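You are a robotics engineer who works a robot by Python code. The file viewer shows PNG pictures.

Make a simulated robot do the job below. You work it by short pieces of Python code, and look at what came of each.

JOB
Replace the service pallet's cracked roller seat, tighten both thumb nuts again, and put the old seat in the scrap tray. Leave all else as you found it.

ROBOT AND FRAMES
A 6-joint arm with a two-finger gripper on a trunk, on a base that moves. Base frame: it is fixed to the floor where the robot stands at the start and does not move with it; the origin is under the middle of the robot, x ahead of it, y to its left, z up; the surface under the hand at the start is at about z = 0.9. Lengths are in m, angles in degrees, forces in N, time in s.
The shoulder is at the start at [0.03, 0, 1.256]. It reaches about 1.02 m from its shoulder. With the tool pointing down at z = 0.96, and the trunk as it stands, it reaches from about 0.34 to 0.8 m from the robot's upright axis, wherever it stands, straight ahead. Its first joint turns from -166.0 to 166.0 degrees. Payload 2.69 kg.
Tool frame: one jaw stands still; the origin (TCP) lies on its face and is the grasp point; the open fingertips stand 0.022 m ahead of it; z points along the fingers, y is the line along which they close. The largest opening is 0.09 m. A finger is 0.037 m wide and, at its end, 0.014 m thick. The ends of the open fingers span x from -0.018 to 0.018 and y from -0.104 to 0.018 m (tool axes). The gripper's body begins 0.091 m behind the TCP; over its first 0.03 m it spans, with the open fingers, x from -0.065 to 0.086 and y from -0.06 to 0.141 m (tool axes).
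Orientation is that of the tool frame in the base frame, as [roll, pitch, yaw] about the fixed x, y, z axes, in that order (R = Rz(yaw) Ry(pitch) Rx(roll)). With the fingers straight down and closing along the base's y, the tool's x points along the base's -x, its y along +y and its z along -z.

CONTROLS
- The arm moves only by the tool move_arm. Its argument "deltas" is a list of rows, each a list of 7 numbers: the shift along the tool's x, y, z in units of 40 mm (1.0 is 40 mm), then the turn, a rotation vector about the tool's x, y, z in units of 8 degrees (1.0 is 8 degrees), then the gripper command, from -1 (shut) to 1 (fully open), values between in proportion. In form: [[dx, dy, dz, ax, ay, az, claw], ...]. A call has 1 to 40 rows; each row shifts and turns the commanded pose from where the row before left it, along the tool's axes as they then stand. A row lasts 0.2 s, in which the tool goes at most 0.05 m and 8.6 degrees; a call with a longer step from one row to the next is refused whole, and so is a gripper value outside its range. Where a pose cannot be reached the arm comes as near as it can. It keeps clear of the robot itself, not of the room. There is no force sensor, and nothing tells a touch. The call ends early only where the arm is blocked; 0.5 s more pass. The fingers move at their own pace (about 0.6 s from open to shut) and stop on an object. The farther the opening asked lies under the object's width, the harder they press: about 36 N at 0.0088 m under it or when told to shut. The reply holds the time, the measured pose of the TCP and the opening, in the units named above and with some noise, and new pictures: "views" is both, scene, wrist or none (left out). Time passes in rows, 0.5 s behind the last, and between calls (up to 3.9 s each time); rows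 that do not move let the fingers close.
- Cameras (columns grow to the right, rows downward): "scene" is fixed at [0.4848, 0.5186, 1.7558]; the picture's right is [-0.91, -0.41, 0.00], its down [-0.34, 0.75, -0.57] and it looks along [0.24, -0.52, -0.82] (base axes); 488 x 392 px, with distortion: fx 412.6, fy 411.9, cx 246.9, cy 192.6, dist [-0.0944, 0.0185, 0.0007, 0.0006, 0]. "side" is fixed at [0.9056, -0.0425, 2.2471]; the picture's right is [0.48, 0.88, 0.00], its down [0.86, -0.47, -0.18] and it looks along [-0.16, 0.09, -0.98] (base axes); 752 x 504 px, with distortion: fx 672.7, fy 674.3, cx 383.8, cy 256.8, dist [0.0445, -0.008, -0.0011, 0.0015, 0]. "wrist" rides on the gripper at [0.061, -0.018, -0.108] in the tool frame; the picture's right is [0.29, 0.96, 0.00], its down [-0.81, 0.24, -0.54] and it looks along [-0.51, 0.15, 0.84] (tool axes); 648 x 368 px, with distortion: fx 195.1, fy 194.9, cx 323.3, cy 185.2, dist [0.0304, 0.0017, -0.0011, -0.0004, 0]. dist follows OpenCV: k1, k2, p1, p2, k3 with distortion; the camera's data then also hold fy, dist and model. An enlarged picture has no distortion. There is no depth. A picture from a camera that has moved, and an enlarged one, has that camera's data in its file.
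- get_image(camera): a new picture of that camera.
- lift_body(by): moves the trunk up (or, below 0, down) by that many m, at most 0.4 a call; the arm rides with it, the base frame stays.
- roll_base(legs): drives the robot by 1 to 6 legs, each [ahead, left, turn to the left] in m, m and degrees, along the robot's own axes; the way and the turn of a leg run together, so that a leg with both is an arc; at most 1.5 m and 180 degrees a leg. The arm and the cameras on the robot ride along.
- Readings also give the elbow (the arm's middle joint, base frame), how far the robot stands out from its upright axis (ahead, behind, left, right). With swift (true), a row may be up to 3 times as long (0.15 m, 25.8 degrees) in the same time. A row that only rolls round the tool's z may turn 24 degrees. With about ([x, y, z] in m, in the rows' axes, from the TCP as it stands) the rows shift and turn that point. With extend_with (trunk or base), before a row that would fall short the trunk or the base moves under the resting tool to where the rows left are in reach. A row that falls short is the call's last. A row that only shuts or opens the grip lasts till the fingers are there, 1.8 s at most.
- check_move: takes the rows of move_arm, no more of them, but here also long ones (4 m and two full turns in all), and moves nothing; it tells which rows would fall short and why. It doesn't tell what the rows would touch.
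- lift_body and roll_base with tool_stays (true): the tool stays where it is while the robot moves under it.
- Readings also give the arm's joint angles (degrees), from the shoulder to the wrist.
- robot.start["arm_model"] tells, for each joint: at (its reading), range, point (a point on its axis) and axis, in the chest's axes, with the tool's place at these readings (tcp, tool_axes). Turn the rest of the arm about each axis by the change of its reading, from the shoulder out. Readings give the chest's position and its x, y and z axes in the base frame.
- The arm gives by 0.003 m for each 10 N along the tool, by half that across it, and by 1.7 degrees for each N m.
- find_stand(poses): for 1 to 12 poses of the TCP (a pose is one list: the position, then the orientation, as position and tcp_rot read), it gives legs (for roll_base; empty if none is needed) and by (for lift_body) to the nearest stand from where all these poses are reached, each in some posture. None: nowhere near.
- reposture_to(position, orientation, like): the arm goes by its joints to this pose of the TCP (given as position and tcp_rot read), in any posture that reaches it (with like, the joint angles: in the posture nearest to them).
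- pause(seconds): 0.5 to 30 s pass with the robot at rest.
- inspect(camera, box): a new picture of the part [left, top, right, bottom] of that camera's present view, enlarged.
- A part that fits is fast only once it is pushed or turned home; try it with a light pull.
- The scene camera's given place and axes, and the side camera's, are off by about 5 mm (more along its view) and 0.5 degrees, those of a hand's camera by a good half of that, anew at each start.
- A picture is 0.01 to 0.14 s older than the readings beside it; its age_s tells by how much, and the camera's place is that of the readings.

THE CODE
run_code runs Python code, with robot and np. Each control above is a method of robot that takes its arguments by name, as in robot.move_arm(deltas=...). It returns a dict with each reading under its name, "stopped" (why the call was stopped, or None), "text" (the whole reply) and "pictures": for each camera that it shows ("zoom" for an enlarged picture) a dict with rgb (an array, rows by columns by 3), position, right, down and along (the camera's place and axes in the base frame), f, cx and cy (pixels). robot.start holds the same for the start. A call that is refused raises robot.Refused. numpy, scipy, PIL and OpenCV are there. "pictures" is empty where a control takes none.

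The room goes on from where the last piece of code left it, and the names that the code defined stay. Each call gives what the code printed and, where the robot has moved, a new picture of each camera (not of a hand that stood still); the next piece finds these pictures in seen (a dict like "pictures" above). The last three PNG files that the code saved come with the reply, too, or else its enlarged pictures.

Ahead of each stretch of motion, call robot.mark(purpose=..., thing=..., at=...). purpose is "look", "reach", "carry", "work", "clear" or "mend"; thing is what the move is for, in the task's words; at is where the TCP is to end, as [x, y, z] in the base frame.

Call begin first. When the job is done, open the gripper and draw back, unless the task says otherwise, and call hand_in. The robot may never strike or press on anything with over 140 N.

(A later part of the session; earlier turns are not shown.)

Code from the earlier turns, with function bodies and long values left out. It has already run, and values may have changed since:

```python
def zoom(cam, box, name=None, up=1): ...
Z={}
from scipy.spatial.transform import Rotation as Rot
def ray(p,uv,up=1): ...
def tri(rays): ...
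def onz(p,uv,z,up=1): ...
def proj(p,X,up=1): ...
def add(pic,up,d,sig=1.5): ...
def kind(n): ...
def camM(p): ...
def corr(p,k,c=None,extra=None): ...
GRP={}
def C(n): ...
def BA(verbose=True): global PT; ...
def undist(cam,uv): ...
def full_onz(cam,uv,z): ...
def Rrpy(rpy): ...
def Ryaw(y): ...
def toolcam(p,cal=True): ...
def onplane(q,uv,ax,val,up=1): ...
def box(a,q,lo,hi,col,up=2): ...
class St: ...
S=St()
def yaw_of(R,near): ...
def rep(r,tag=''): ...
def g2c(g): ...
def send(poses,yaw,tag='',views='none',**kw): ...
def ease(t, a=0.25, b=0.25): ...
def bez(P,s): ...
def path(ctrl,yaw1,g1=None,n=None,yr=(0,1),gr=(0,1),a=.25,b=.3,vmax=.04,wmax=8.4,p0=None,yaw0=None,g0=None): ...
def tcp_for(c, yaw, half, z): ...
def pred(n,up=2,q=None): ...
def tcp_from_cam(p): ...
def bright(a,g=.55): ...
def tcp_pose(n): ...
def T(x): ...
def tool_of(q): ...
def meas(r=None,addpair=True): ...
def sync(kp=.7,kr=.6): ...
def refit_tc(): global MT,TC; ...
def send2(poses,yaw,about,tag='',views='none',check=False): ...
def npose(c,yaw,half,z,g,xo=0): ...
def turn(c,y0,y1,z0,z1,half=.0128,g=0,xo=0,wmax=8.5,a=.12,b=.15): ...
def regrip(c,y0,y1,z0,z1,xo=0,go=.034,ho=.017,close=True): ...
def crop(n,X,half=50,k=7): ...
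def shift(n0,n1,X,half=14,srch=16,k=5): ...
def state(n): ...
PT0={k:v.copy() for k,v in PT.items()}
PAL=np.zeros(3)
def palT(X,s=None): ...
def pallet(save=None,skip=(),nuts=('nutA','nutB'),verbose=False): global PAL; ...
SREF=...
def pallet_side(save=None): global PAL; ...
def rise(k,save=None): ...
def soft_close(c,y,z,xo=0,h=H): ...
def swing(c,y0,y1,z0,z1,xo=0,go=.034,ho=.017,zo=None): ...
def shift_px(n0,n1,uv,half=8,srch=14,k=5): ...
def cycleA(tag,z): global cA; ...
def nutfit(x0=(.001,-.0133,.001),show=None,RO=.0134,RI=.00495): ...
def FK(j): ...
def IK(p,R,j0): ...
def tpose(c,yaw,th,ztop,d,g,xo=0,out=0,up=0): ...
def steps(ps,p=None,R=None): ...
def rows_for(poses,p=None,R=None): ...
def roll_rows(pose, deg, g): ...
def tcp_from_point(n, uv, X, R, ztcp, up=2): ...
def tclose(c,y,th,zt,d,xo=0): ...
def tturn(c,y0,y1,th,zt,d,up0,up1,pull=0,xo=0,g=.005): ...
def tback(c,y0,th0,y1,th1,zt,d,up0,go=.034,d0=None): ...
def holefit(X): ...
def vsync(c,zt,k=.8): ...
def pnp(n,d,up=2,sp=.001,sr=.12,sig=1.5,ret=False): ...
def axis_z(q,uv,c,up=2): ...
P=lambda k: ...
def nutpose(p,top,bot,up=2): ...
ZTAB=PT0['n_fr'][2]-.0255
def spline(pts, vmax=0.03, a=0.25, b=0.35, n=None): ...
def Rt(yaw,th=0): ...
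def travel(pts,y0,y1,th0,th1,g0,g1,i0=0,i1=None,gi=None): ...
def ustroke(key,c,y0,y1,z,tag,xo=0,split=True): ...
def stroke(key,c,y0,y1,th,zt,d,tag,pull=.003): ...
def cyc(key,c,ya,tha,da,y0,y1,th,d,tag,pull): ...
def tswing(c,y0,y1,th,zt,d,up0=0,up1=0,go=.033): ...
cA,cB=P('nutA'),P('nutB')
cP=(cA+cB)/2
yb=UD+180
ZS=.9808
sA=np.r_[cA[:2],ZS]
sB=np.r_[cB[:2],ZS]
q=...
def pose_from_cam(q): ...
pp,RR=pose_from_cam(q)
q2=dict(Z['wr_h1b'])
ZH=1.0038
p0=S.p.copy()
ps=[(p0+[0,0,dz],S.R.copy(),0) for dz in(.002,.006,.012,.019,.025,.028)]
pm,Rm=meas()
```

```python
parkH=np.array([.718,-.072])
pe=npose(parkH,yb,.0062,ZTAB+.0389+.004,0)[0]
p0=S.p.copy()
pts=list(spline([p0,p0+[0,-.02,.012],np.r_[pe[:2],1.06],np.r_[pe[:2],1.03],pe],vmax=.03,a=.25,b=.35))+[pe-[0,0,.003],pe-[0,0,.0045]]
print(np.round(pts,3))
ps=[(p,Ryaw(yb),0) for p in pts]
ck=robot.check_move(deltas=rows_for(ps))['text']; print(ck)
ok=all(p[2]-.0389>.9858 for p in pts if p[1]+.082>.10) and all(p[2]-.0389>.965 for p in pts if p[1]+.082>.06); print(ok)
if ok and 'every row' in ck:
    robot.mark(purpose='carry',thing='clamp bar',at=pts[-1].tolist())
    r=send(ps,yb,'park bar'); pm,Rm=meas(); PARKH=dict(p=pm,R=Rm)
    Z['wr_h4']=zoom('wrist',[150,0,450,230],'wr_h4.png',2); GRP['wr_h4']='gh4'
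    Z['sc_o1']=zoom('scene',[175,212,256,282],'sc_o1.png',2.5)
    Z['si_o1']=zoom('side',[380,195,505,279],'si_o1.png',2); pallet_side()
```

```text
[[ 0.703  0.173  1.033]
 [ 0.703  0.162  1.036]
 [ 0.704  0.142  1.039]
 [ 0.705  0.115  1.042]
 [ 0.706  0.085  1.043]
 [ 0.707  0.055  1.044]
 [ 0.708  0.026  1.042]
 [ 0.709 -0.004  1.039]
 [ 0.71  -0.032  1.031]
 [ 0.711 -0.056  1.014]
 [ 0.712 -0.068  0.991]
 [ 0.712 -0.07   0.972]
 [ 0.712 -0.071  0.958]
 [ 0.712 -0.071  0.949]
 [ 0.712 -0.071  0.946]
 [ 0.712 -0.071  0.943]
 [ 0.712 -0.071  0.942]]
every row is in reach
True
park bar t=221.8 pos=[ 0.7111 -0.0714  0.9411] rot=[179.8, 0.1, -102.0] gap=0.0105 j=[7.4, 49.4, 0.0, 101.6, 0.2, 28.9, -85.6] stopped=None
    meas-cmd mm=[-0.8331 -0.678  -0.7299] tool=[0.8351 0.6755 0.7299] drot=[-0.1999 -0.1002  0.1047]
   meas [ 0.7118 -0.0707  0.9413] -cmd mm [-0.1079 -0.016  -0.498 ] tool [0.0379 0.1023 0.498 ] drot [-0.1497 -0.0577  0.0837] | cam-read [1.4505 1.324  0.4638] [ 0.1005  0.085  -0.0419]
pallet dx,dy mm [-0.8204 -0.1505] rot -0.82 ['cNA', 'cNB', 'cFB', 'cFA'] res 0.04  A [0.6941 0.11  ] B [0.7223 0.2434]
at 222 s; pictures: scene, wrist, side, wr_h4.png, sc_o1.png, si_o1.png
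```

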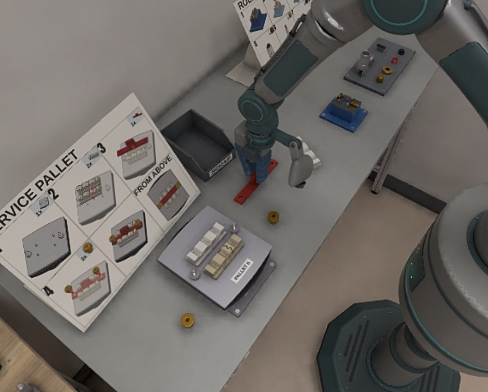

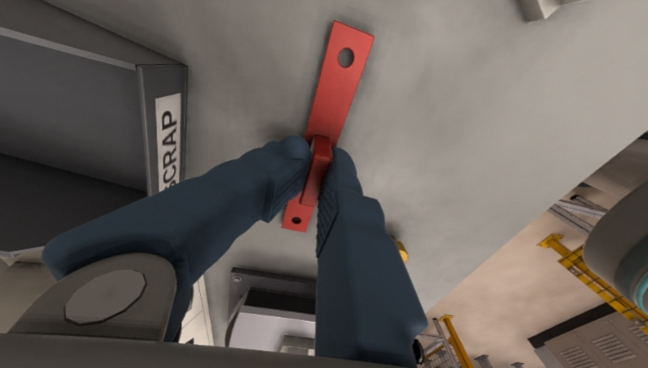

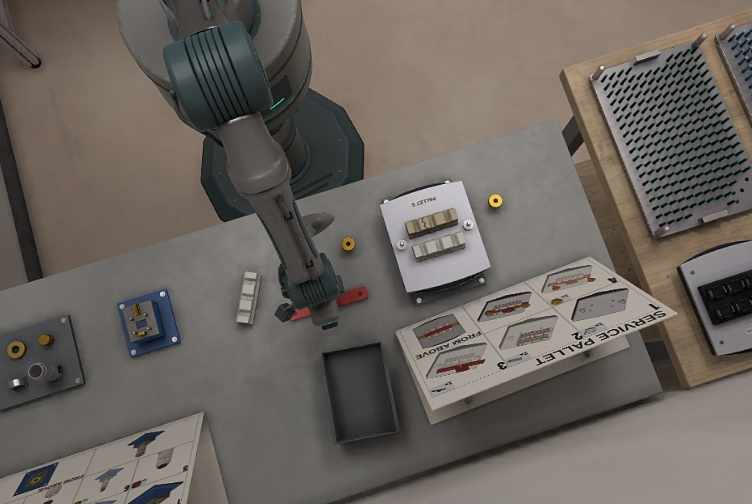

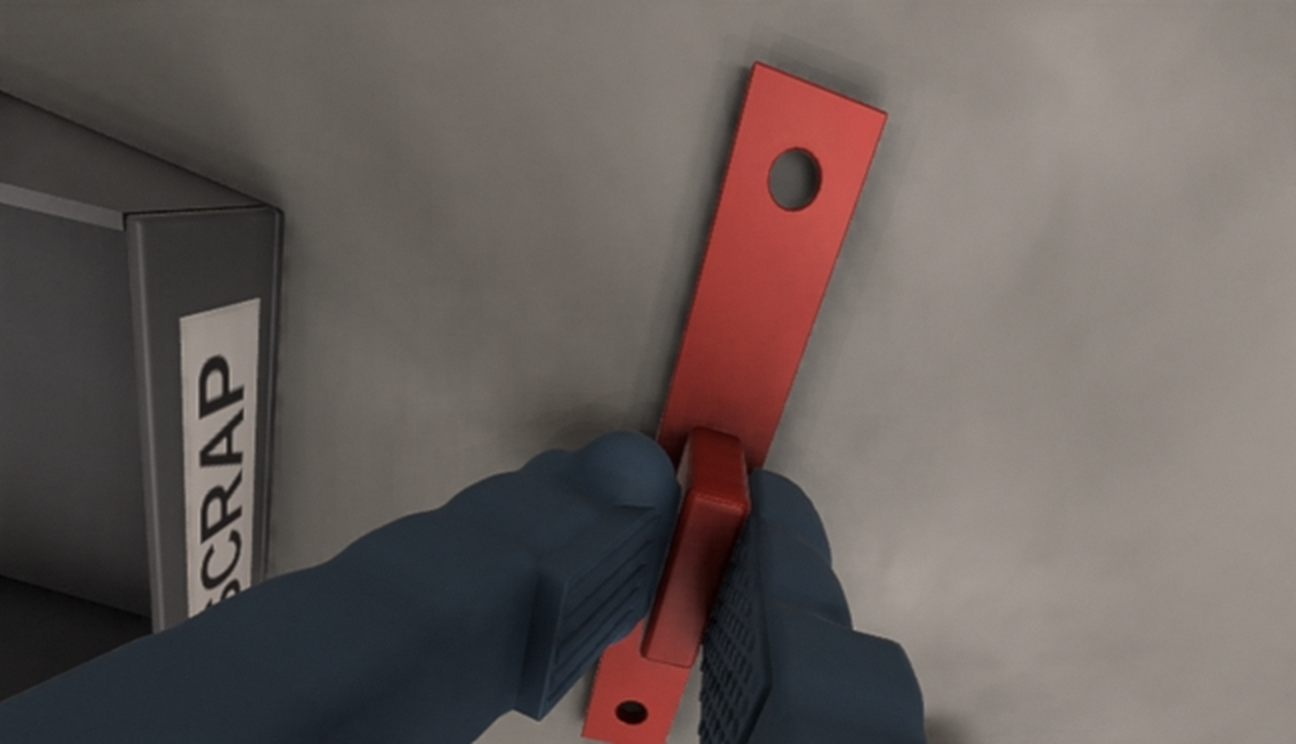

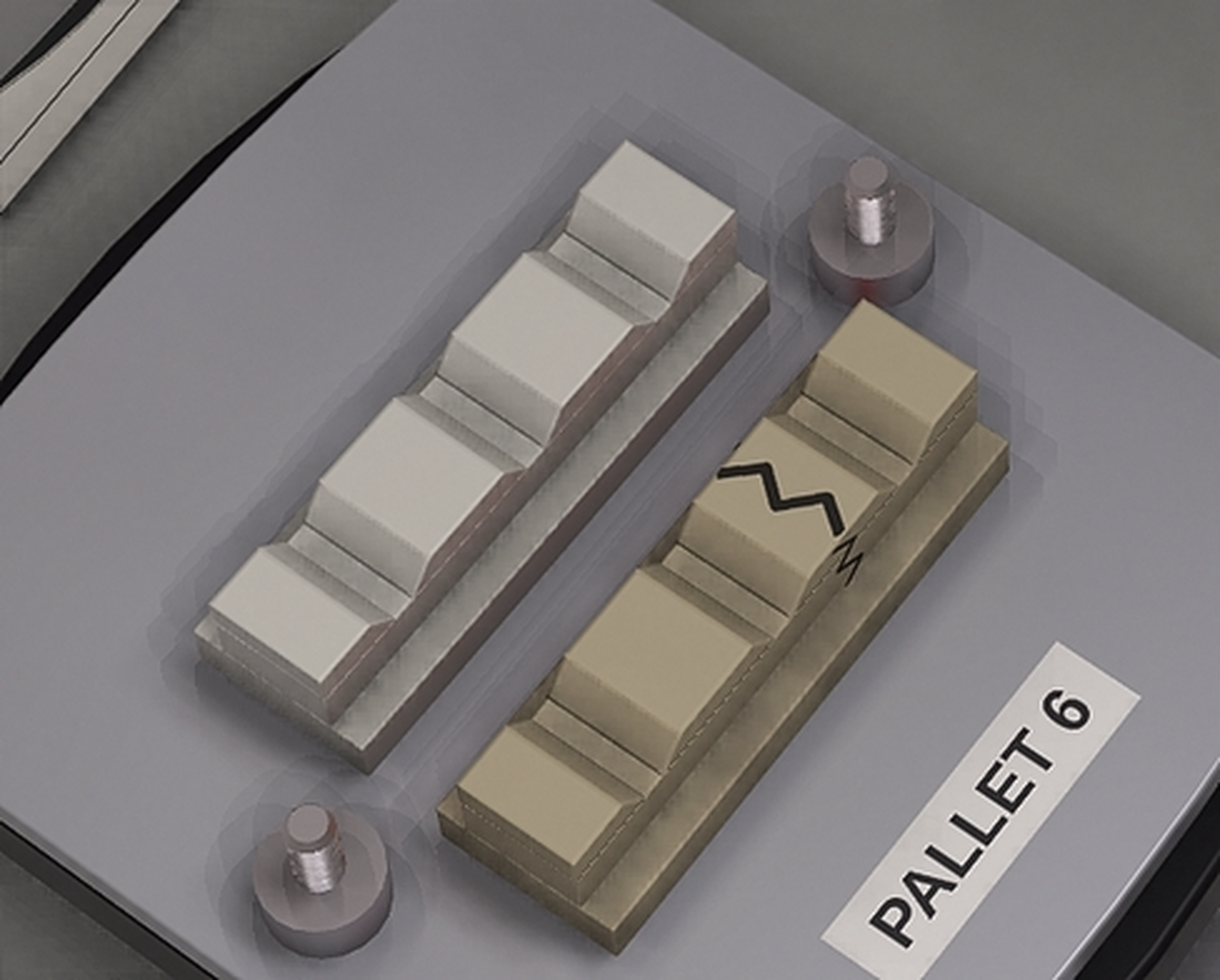

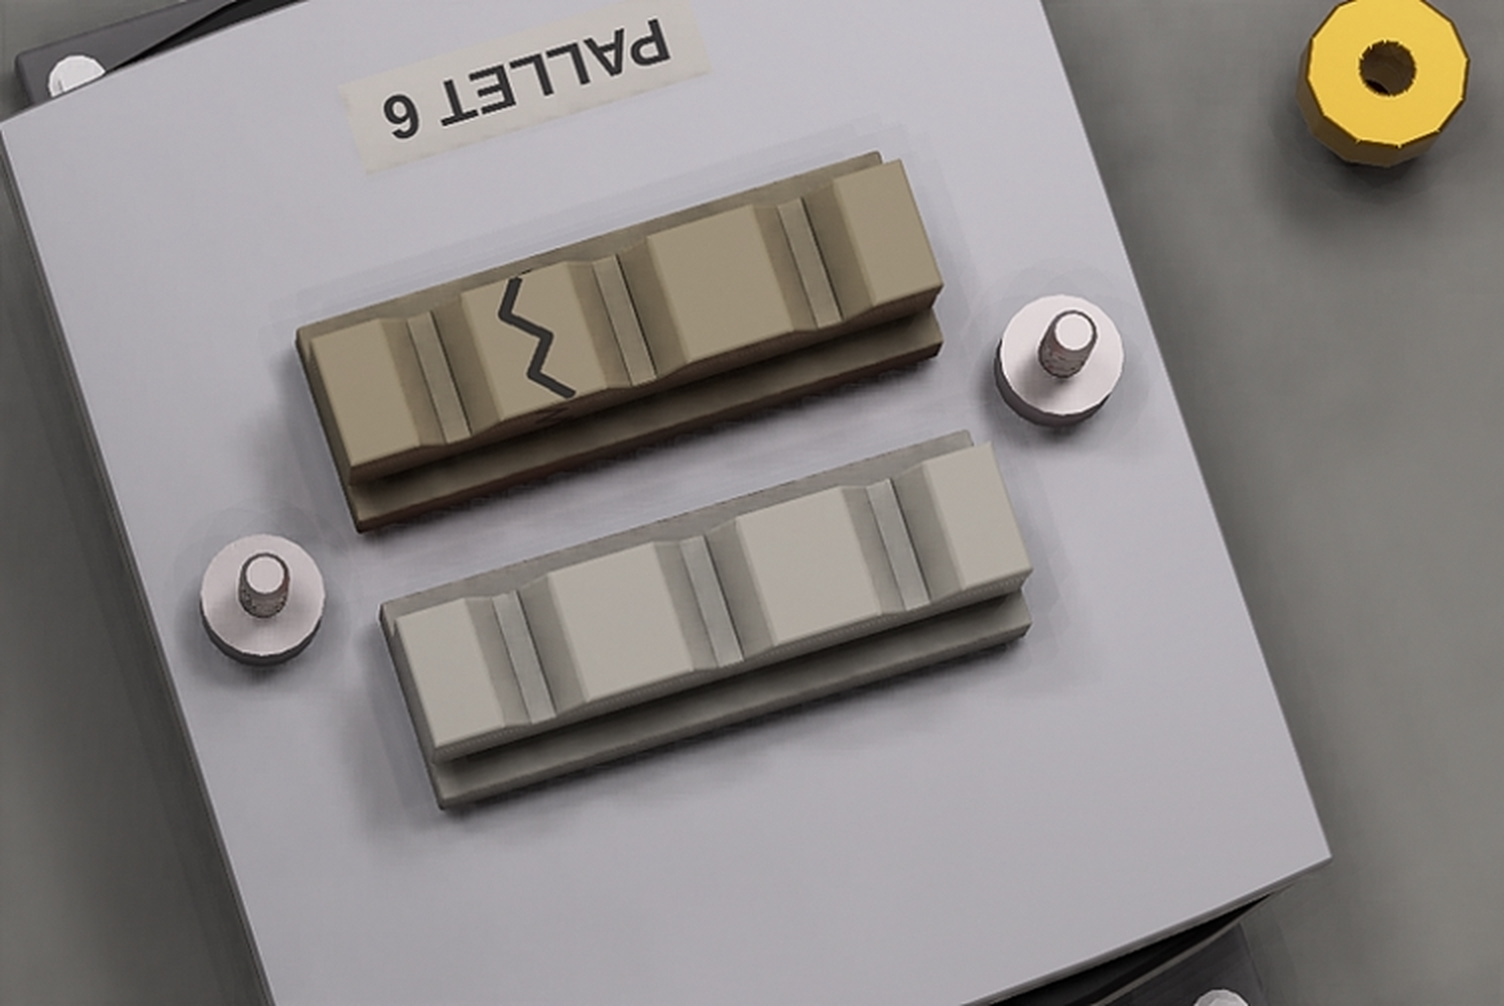

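```python
ZST=PT0['iA'][2]
def quad(qs,uvs,z,up):
    V=np.array([onz(qs,uv,z,up) for uv in uvs]); c=V.mean(0); a=(V[2]+V[3]-V[0]-V[1])/2
    return c,np.degrees(np.arctan2(a[1],a[0])),np.linalg.norm(a),np.linalg.norm(V[0]+V[2]-V[1]-V[3])/2
cO,aO,L,W=quad(C('si_o1'),[(311,341),(351,467),(901,160),(942,286)],ZST,2); print('old side',cO,aO,L,W)
print('old scene',*quad(C('sc_o1'),[(977,373),(864,298),(575,865),(457,783)],ZST,2.5))
print('white side',*quad(C('si_o1'),[(395,620),(436,747),(991,443),(1033,571)],ZST,2))
print('white scene',*quad(C('sc_o1'),[(736,211),(627,140),(323,683),(208,607)],ZST,2.5))
print('studs',tri([ray(C('sc_o1'),(869,176),2.5),ray(C('si_o1'),(265,574),2)]),tri([ray(C('sc_o1'),(309,826),2.5),ray(C('si_o1'),(1074,331),2)]))
HS=.0113
def spose(c,yaw,th,ztop,d,g,u=0,out=0,up=0):
    R0=Ryaw(yaw); R=Rt(yaw,th); t=np.radians(th)
    zc=.0038+.031*np.sin(t)-d*np.cos(t)
    E=np.array([c[0],c[1],ztop+up])+R0[:,1]*(HS+out)+R0[:,0]*u
    return (E-R@np.array([0,0,zc]),R,g)
gO=spose(cO,aO,14,ZST,.0045,.032,-.016,.003,.0025)[0]
p0=S.p.copy(); out=Ryaw(yb)[:,1]
rel=[(p0-[0,0,.001],S.R.copy(),.004),(p0-[0,0,.001],S.R.copy(),.014),(p0-[0,0,.001],S.R.copy(),.022)]
p1=p0+out*.003+[0,0,.001]; p2=p0+out*.004+[0,0,.015]
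mid=spline([p2,p2+[0,0,.09],np.r_[p2[:2],1.06],np.r_[gO[:2],1.075],np.r_[gO[:2],1.022]],n=24,a=.1,b=.1)
pts=[p1,p2]+list(mid)+[np.r_[gO[:2],z] for z in(1.012,1.002,.995,gO[2]+.001,gO[2])]
ps=rel+travel(pts,yb,aO,0,14,.024,.032,3,25,gi=(6,10))
print(steps(ps)); print(np.round(pts,3)[::2]); ck=robot.check_move(deltas=rows_for(ps))['text']; print(ck)
```

```text
old side [0.6846 0.182  0.9811] 78.42712359694627 0.10011144696048671 0.02177130726555242
old scene [0.6846 0.1821 0.9811] 78.45492662450042 0.10007611147099107 0.022125618973097484
white side [0.7317 0.1713 0.9811] 77.7507424633765 0.10015091232810276 0.021770139396409934
white scene [0.7316 0.1714 0.9811] 77.97659438982456 0.10054271540061978 0.022006309167390863
studs (array([0.6939, 0.1102, 0.9809]), [0.2, 0.2]) (array([0.7222, 0.2436, 0.9811]), [0.1, 0.1])
[(1.0, 0.0), (0.0, 0.0), (0.0, 0.0), (3.6, 0.0), (14.0, 0.0), (3.0, 0.0), (9.0, 4.5), (13.9, 8.2), (14.4, 8.2), (14.4, 8.2), (14.3, 8.2), (14.3, 8.2), (14.4, 8.2), (14.4, 8.2), (14.4, 8.2), (14.4, 8.2), (14.4, 8.2), (14.4, 8.2), (14.4, 8.2), (14.4, 8.2), (14.4, 8.2), (14.4, 8.2), (14.4, 8.2), (14.4, 8.2), (14.4, 8.2), (14.4, 8.2), (13.8, 8.2), (8.9, 8.2), (3.0, 4.5), (10.0, 0.0), (10.0, 0.0), (7.0, 0.0), (3.6, 0.0), (1.0, 0.0)]
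[[ 0.709 -0.07   0.943]
 [ 0.708 -0.07   0.96 ]
 [ 0.708 -0.069  0.983]
 [ 0.708 -0.064  1.011]
 [ 0.707 -0.047  1.033]
 [ 0.705 -0.021  1.046]
 [ 0.703  0.007  1.052]
 [ 0.702  0.035  1.055]
 [ 0.7    0.064  1.056]
 [ 0.698  0.093  1.054]
 [ 0.696  0.121  1.05 ]
 [ 0.695  0.148  1.041]
 [ 0.694  0.164  1.025]
 [ 0.694  0.164  1.012]
 [ 0.694  0.164  0.995]
 [ 0.694  0.164  0.99 ]]
every row is in reach
at 222 s; pictures: scene, wrist, side
```

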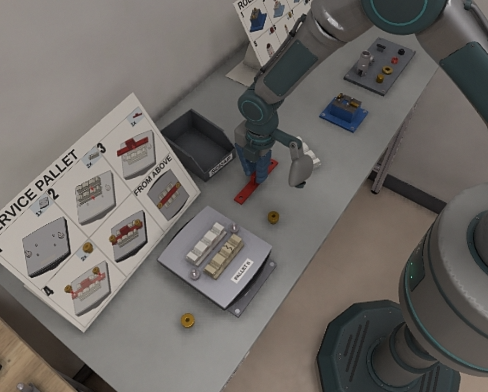

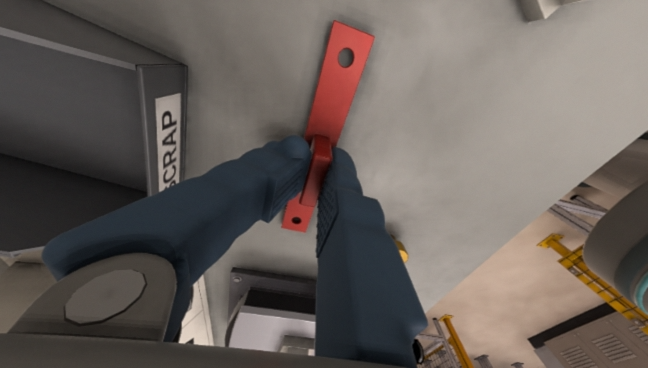

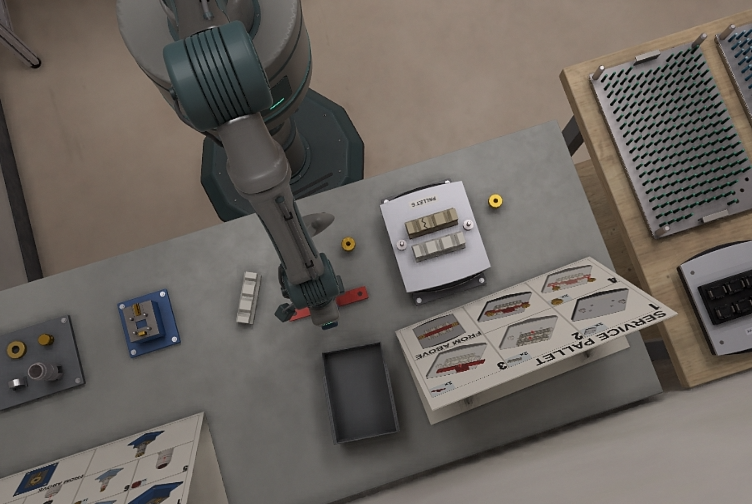

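```python
robot.mark(purpose='clear',thing='clamp bar',at=ps[4][0].tolist())
r=send(ps[:3],yb,'release bar')
robot.mark(purpose='reach',thing='cracked roller seat',at=gO.tolist())
r=send(ps[3:],aO,'to old'); pm,Rm=meas(); pallet_side()
Z['wr_o2']=zoom('wrist',[150,0,450,230],'wr_o2.png',2); GRP['wr_o2']='go2'
Z['sc_o2']=zoom('scene',[175,212,256,282],'sc_o2.png',2.5)
```

```text
release bar t=222.9 pos=[ 0.7117 -0.0717  0.9406] rot=[179.7, 0.1, -102.0] gap=0.0215 j=[7.5, 49.5, 0.0, 101.4, 0.2, 29.1, -85.6] stopped=None
    meas-cmd mm=[-0.2331 -0.978  -0.2299] tool=[1.005  0.0266 0.2299] drot=[-0.2999 -0.1003  0.1046]
to old t=230.1 pos=[0.6935 0.1636 0.9893] rot=[166.2, 0.0, 78.4] gap=0.0318 j=[-20.2, 41.0, 0.0, 111.6, -25.7, 17.0, 145.9] stopped=None
    meas-cmd mm=[-0.3002 -0.2181 -1.0692] tool=[-0.2739 -0.5016  0.9769] drot=[ 0.2    -0.0065  0.0263]
   meas [0.6938 0.1637 0.9887] -cmd mm [ 0.0056 -0.1535 -1.717 ] tool [-0.1492 -0.3801  1.6748] drot [0.2024 0.0475 0.0168] | cam-read [ 0.6118  0.1293 -1.2955] [ 0.0048  0.1081 -0.0192]
pallet dx,dy mm [-0.8171 -0.142 ] rot -0.80 ['cNA', 'cFB', 'cFA'] res 0.06  A [0.6942 0.11  ] B [0.7223 0.2434]
at 230 s; pictures: scene, wrist, side, wr_o2.png, sc_o2.png
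```

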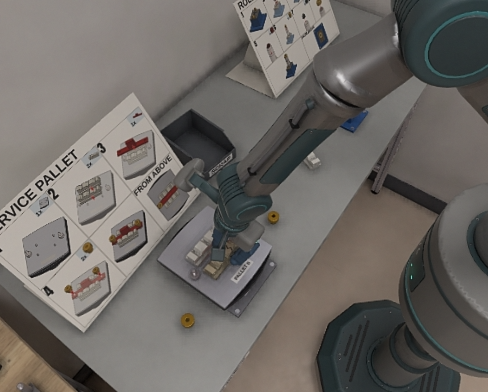

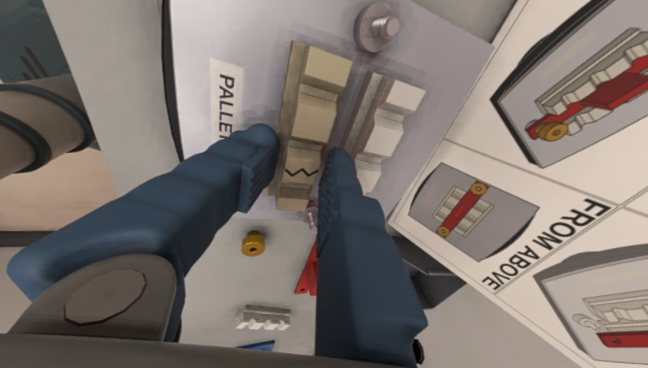

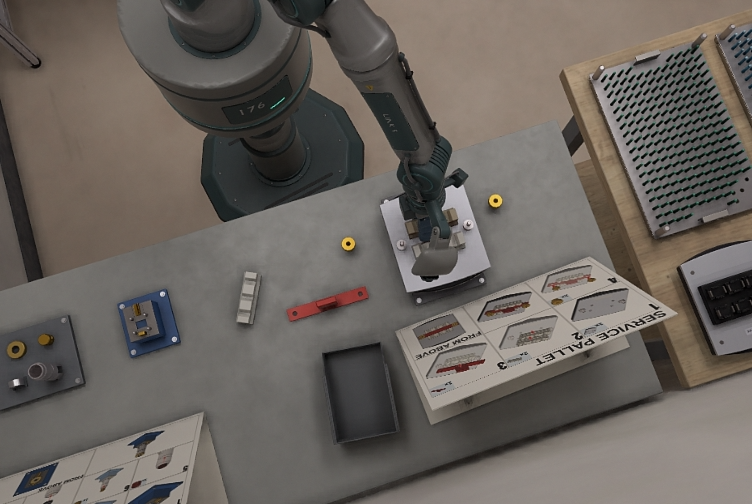

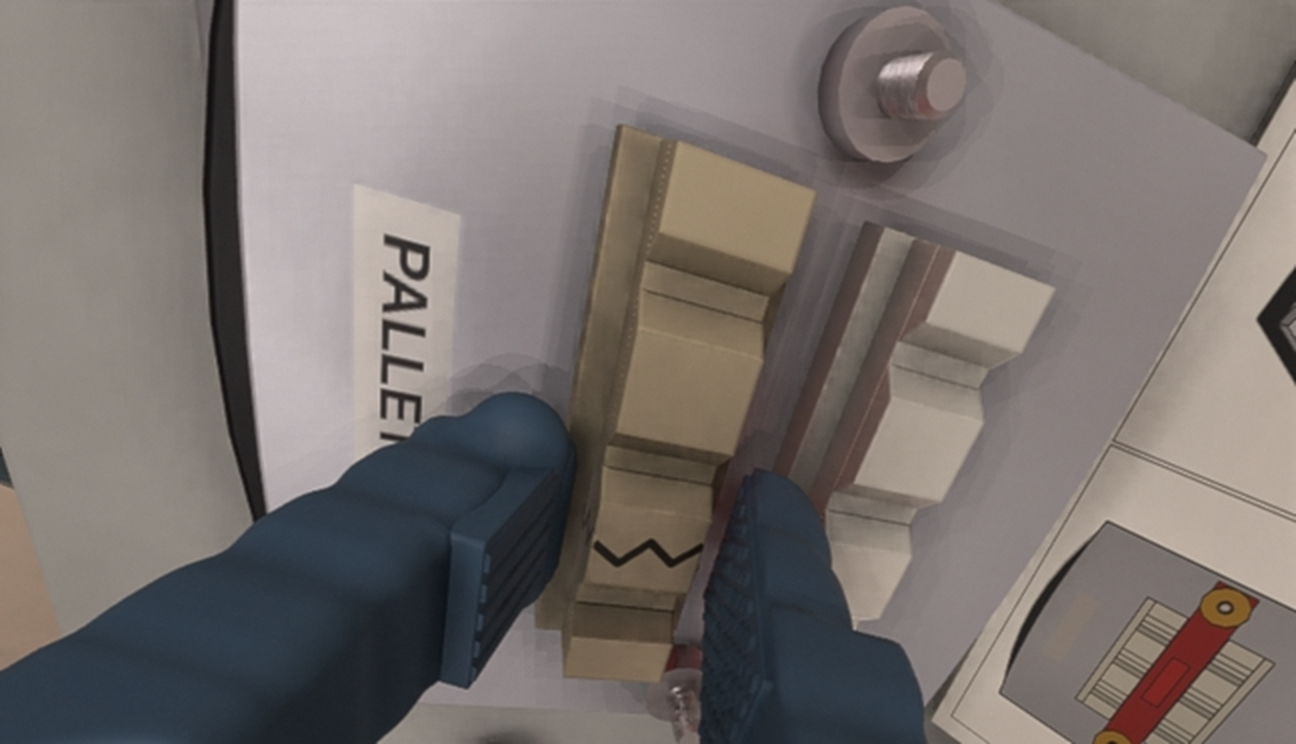

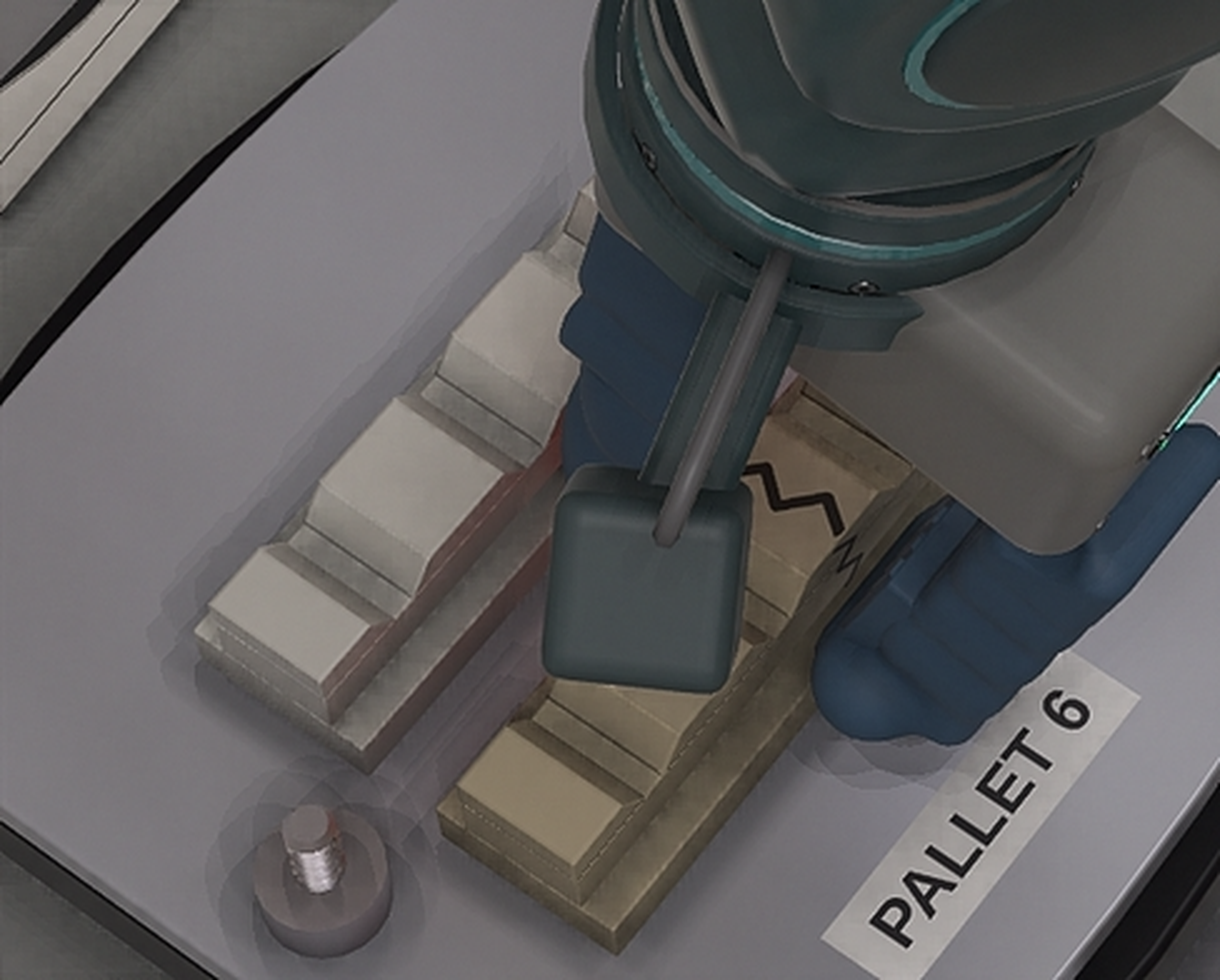

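```python
def seat_corners(c,a,z,hl=.05,hw=.011):
    R=Ryaw(a); u=R[:,0]; v=R[:,1]; c=np.r_[c[:2],z]
    return {'oA':c-u*hl-v*hw,'iA':c-u*hl+v*hw,'oB':c+u*hl-v*hw,'iB':c+u*hl+v*hw}
so=seat_corners(cO,aO,ZST); cW=np.array([.73165,.17135]); sw=seat_corners(cW,77.85,ZST)
sA=np.array([.6940,.1101,.9810]); sB=np.array([.7222,.2435,.9810])
q,fx=pnp('wr_o2',[(so['oB'],(678,141)),(so['iB'],(815,190)),(so['oA'],(563,677)),(so['iA'],(664,682)),(sw['oB'],(955,252)),(sw['iB'],(1055,288)),(sB,(945,83)),(P('lab3'),(354,184)),(P('lab4'),(462,215)),(palT(SREF['cFB']),(1268,157))],ret=True)
pp,RR=pose_from_cam(q); print('tcp',pp,(pp-S.p)*1000,np.degrees(Rot.from_matrix(S.R.T@RR).as_rotvec()))
S.p=S.p+.8*((.6*pp+.4*pm)-S.p)
def sclose(c,yaw,th,zt,d,u):
    return [spose(c,yaw,th,zt,d,g,u,o) for g,o in((.029,.001),(.026,0),(.026,-.0001),(.022,-.0001),(.017,-.0001),(.004,0))]
ps=sclose(cO,aO,14,ZST,.0045,-.016)
r=send(ps,aO,'grip old'); pm,Rm=meas(); pallet_side()
Z['wr_o3']=zoom('wrist',[150,0,450,230],'wr_o3.png',2); GRP['wr_o3']='go3'
Z['sc_o3']=zoom('scene',[175,212,256,282],'sc_o3.png',2.5)
```

```text
wr_o2 pose fix mm [ 0.5007 -0.5162  1.0386] [ 0.0187 -0.0899 -0.0939] res px [ 0.7 -0.3  2.4  2.1  0.5 -0.3 -3.5  0.4  1.1 -1.6 -0.7 -0.2 -1.8  0.3  1.9  0.9 -2.5 -1.3  1.2  0.2]
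tcp [0.6947 0.1632 0.9891] [ 0.8543 -0.6224 -1.301 ] [0.1204 0.1144 0.1071]
grip old t=231.8 pos=[0.6902 0.1646 0.988 ] rot=[166.1, 0.0, 78.4] gap=0.0214 j=[-20.4, 40.9, 0.0, 112.2, -26.7, 16.6, 147.1] stopped=None
    meas-cmd mm=[-0.6612  0.18    0.1308] tool=[ 0.0437 -0.632  -0.2923] drot=[ 0.1    -0.0065  0.0263]
   meas [0.6897 0.1647 0.9877] -cmd mm [-1.1226  0.2983 -0.1562] tool [ 0.067  -1.1629 -0.1289] drot [ 0.0539 -0.0418  0.0436] | cam-read [-0.9226  0.2365 -0.5739] [-0.0923 -0.0706  0.0345]
pallet dx,dy mm [-0.777  -0.1362] rot -0.78 ['cNA', 'cFB', 'cFA'] res 0.04  A [0.6942 0.11  ] B [0.7223 0.2434]
at 232 s; pictures: scene, wrist, side, wr_o3.png, sc_o3.png
```

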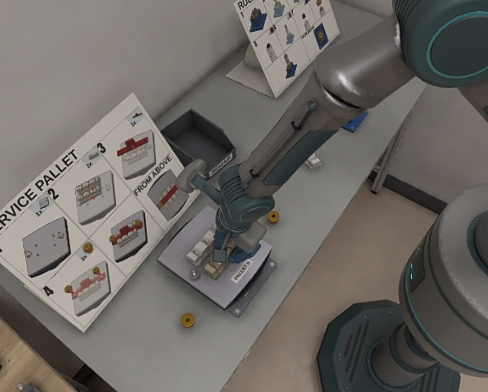

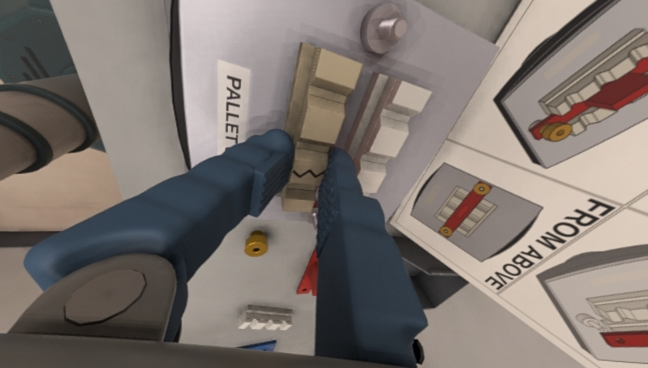

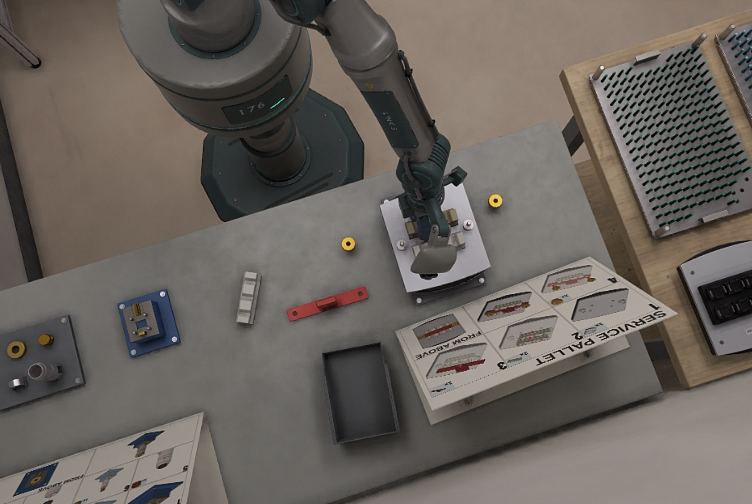

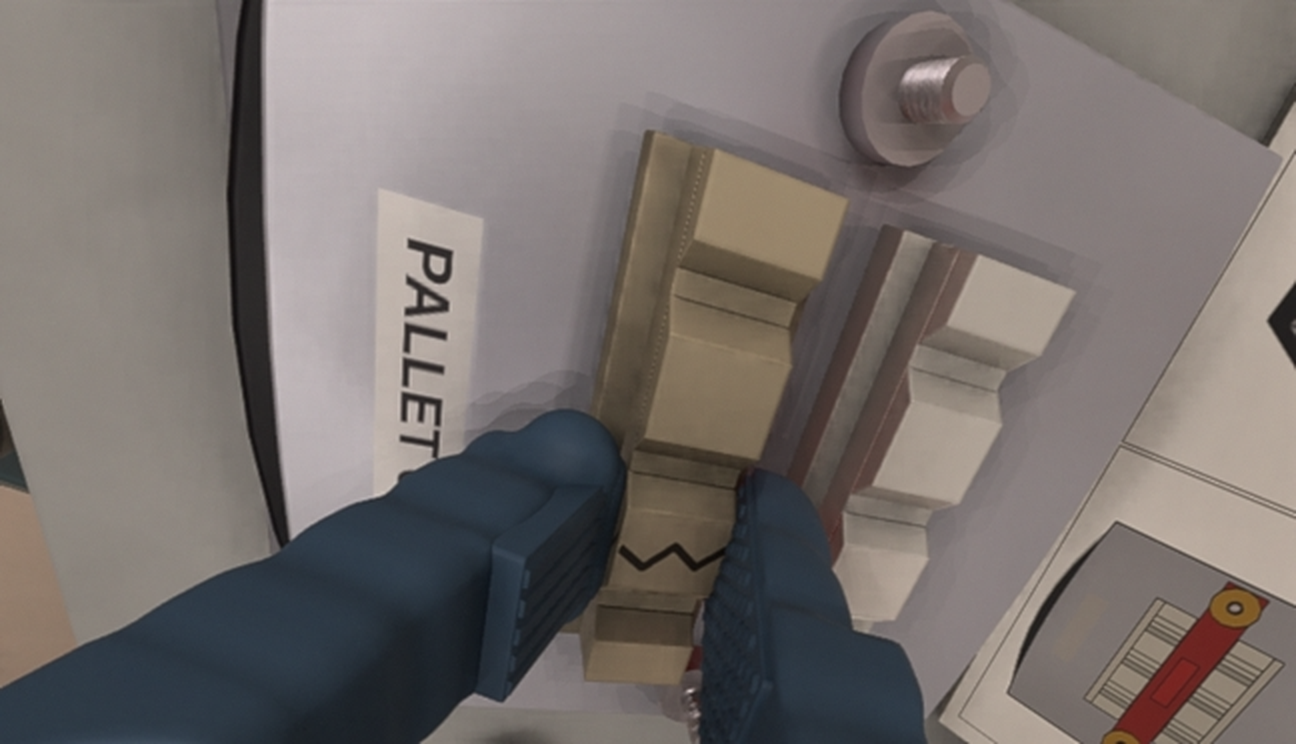

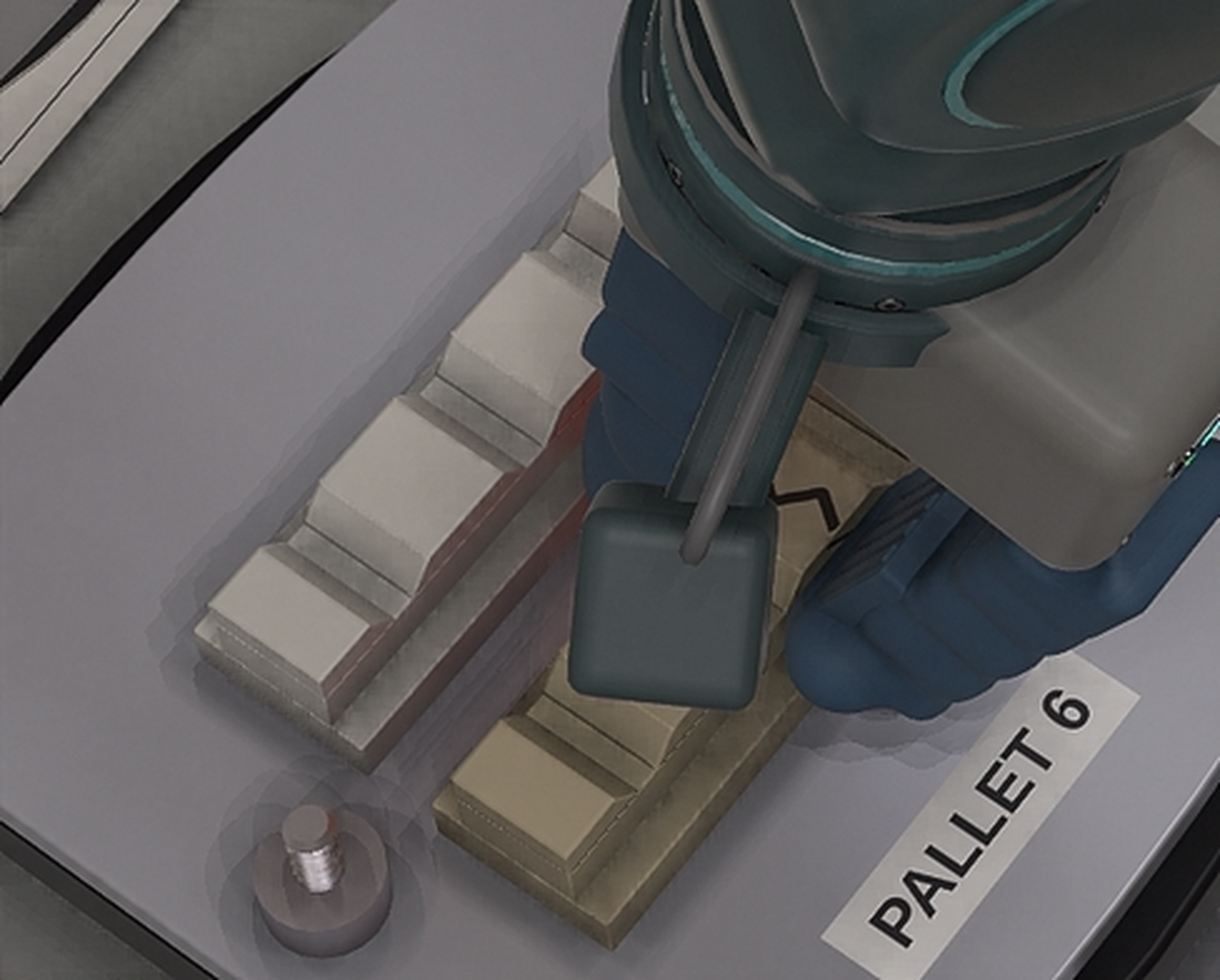

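```python
p0=S.p.copy()+np.array([-.0004,.0001,0])
ps=[(p0+[0,0,dz],S.R.copy(),.002) for dz in(.002,.006,.012,.020,.028,.033)]
robot.mark(purpose='carry',thing='cracked roller seat',at=[.878,-.107,.94])
r=send(ps,aO,'lift old'); pm,Rm=meas(); pallet_side()
Z['wr_o4']=zoom('wrist',[150,0,450,230],'wr_o4.png',2); GRP['wr_o4']='go4'
Z['sc_o4']=zoom('scene',[175,212,256,282],'sc_o4.png',2.5)
Z['si_tray']=zoom('side',[300,330,420,455],'si_tray.png',2)
```

```text
lift old t=233.4 pos=[0.6904 0.1656 1.021 ] rot=[166.1, 0.0, 78.3] gap=0.0214 j=[-20.5, 37.0, 0.0, 112.5, -22.6, 19.8, 142.8] stopped=None
    meas-cmd mm=[-0.0612  1.08    0.1308] tool=[ 1.0458 -0.2368 -0.1938] drot=[ 0.1    -0.0306  0.1234]
   meas [0.6906 0.1653 1.0212] -cmd mm [0.1744 0.7834 0.3035] tool [ 0.8024  0.0867 -0.2911] drot [ 0.0991 -0.044   0.0757] | cam-read [ 0.4713 -0.5934  0.3454] [-0.0019 -0.0267 -0.0954]
pallet dx,dy mm [-0.777  -0.1362] rot -0.78 ['cNA', 'cFB', 'cFA'] res 0.04  A [0.6942 0.11  ] B [0.7223 0.2434]
at 233 s; pictures: scene, wrist, side, wr_o4.png, sc_o4.png, si_tray.png
```

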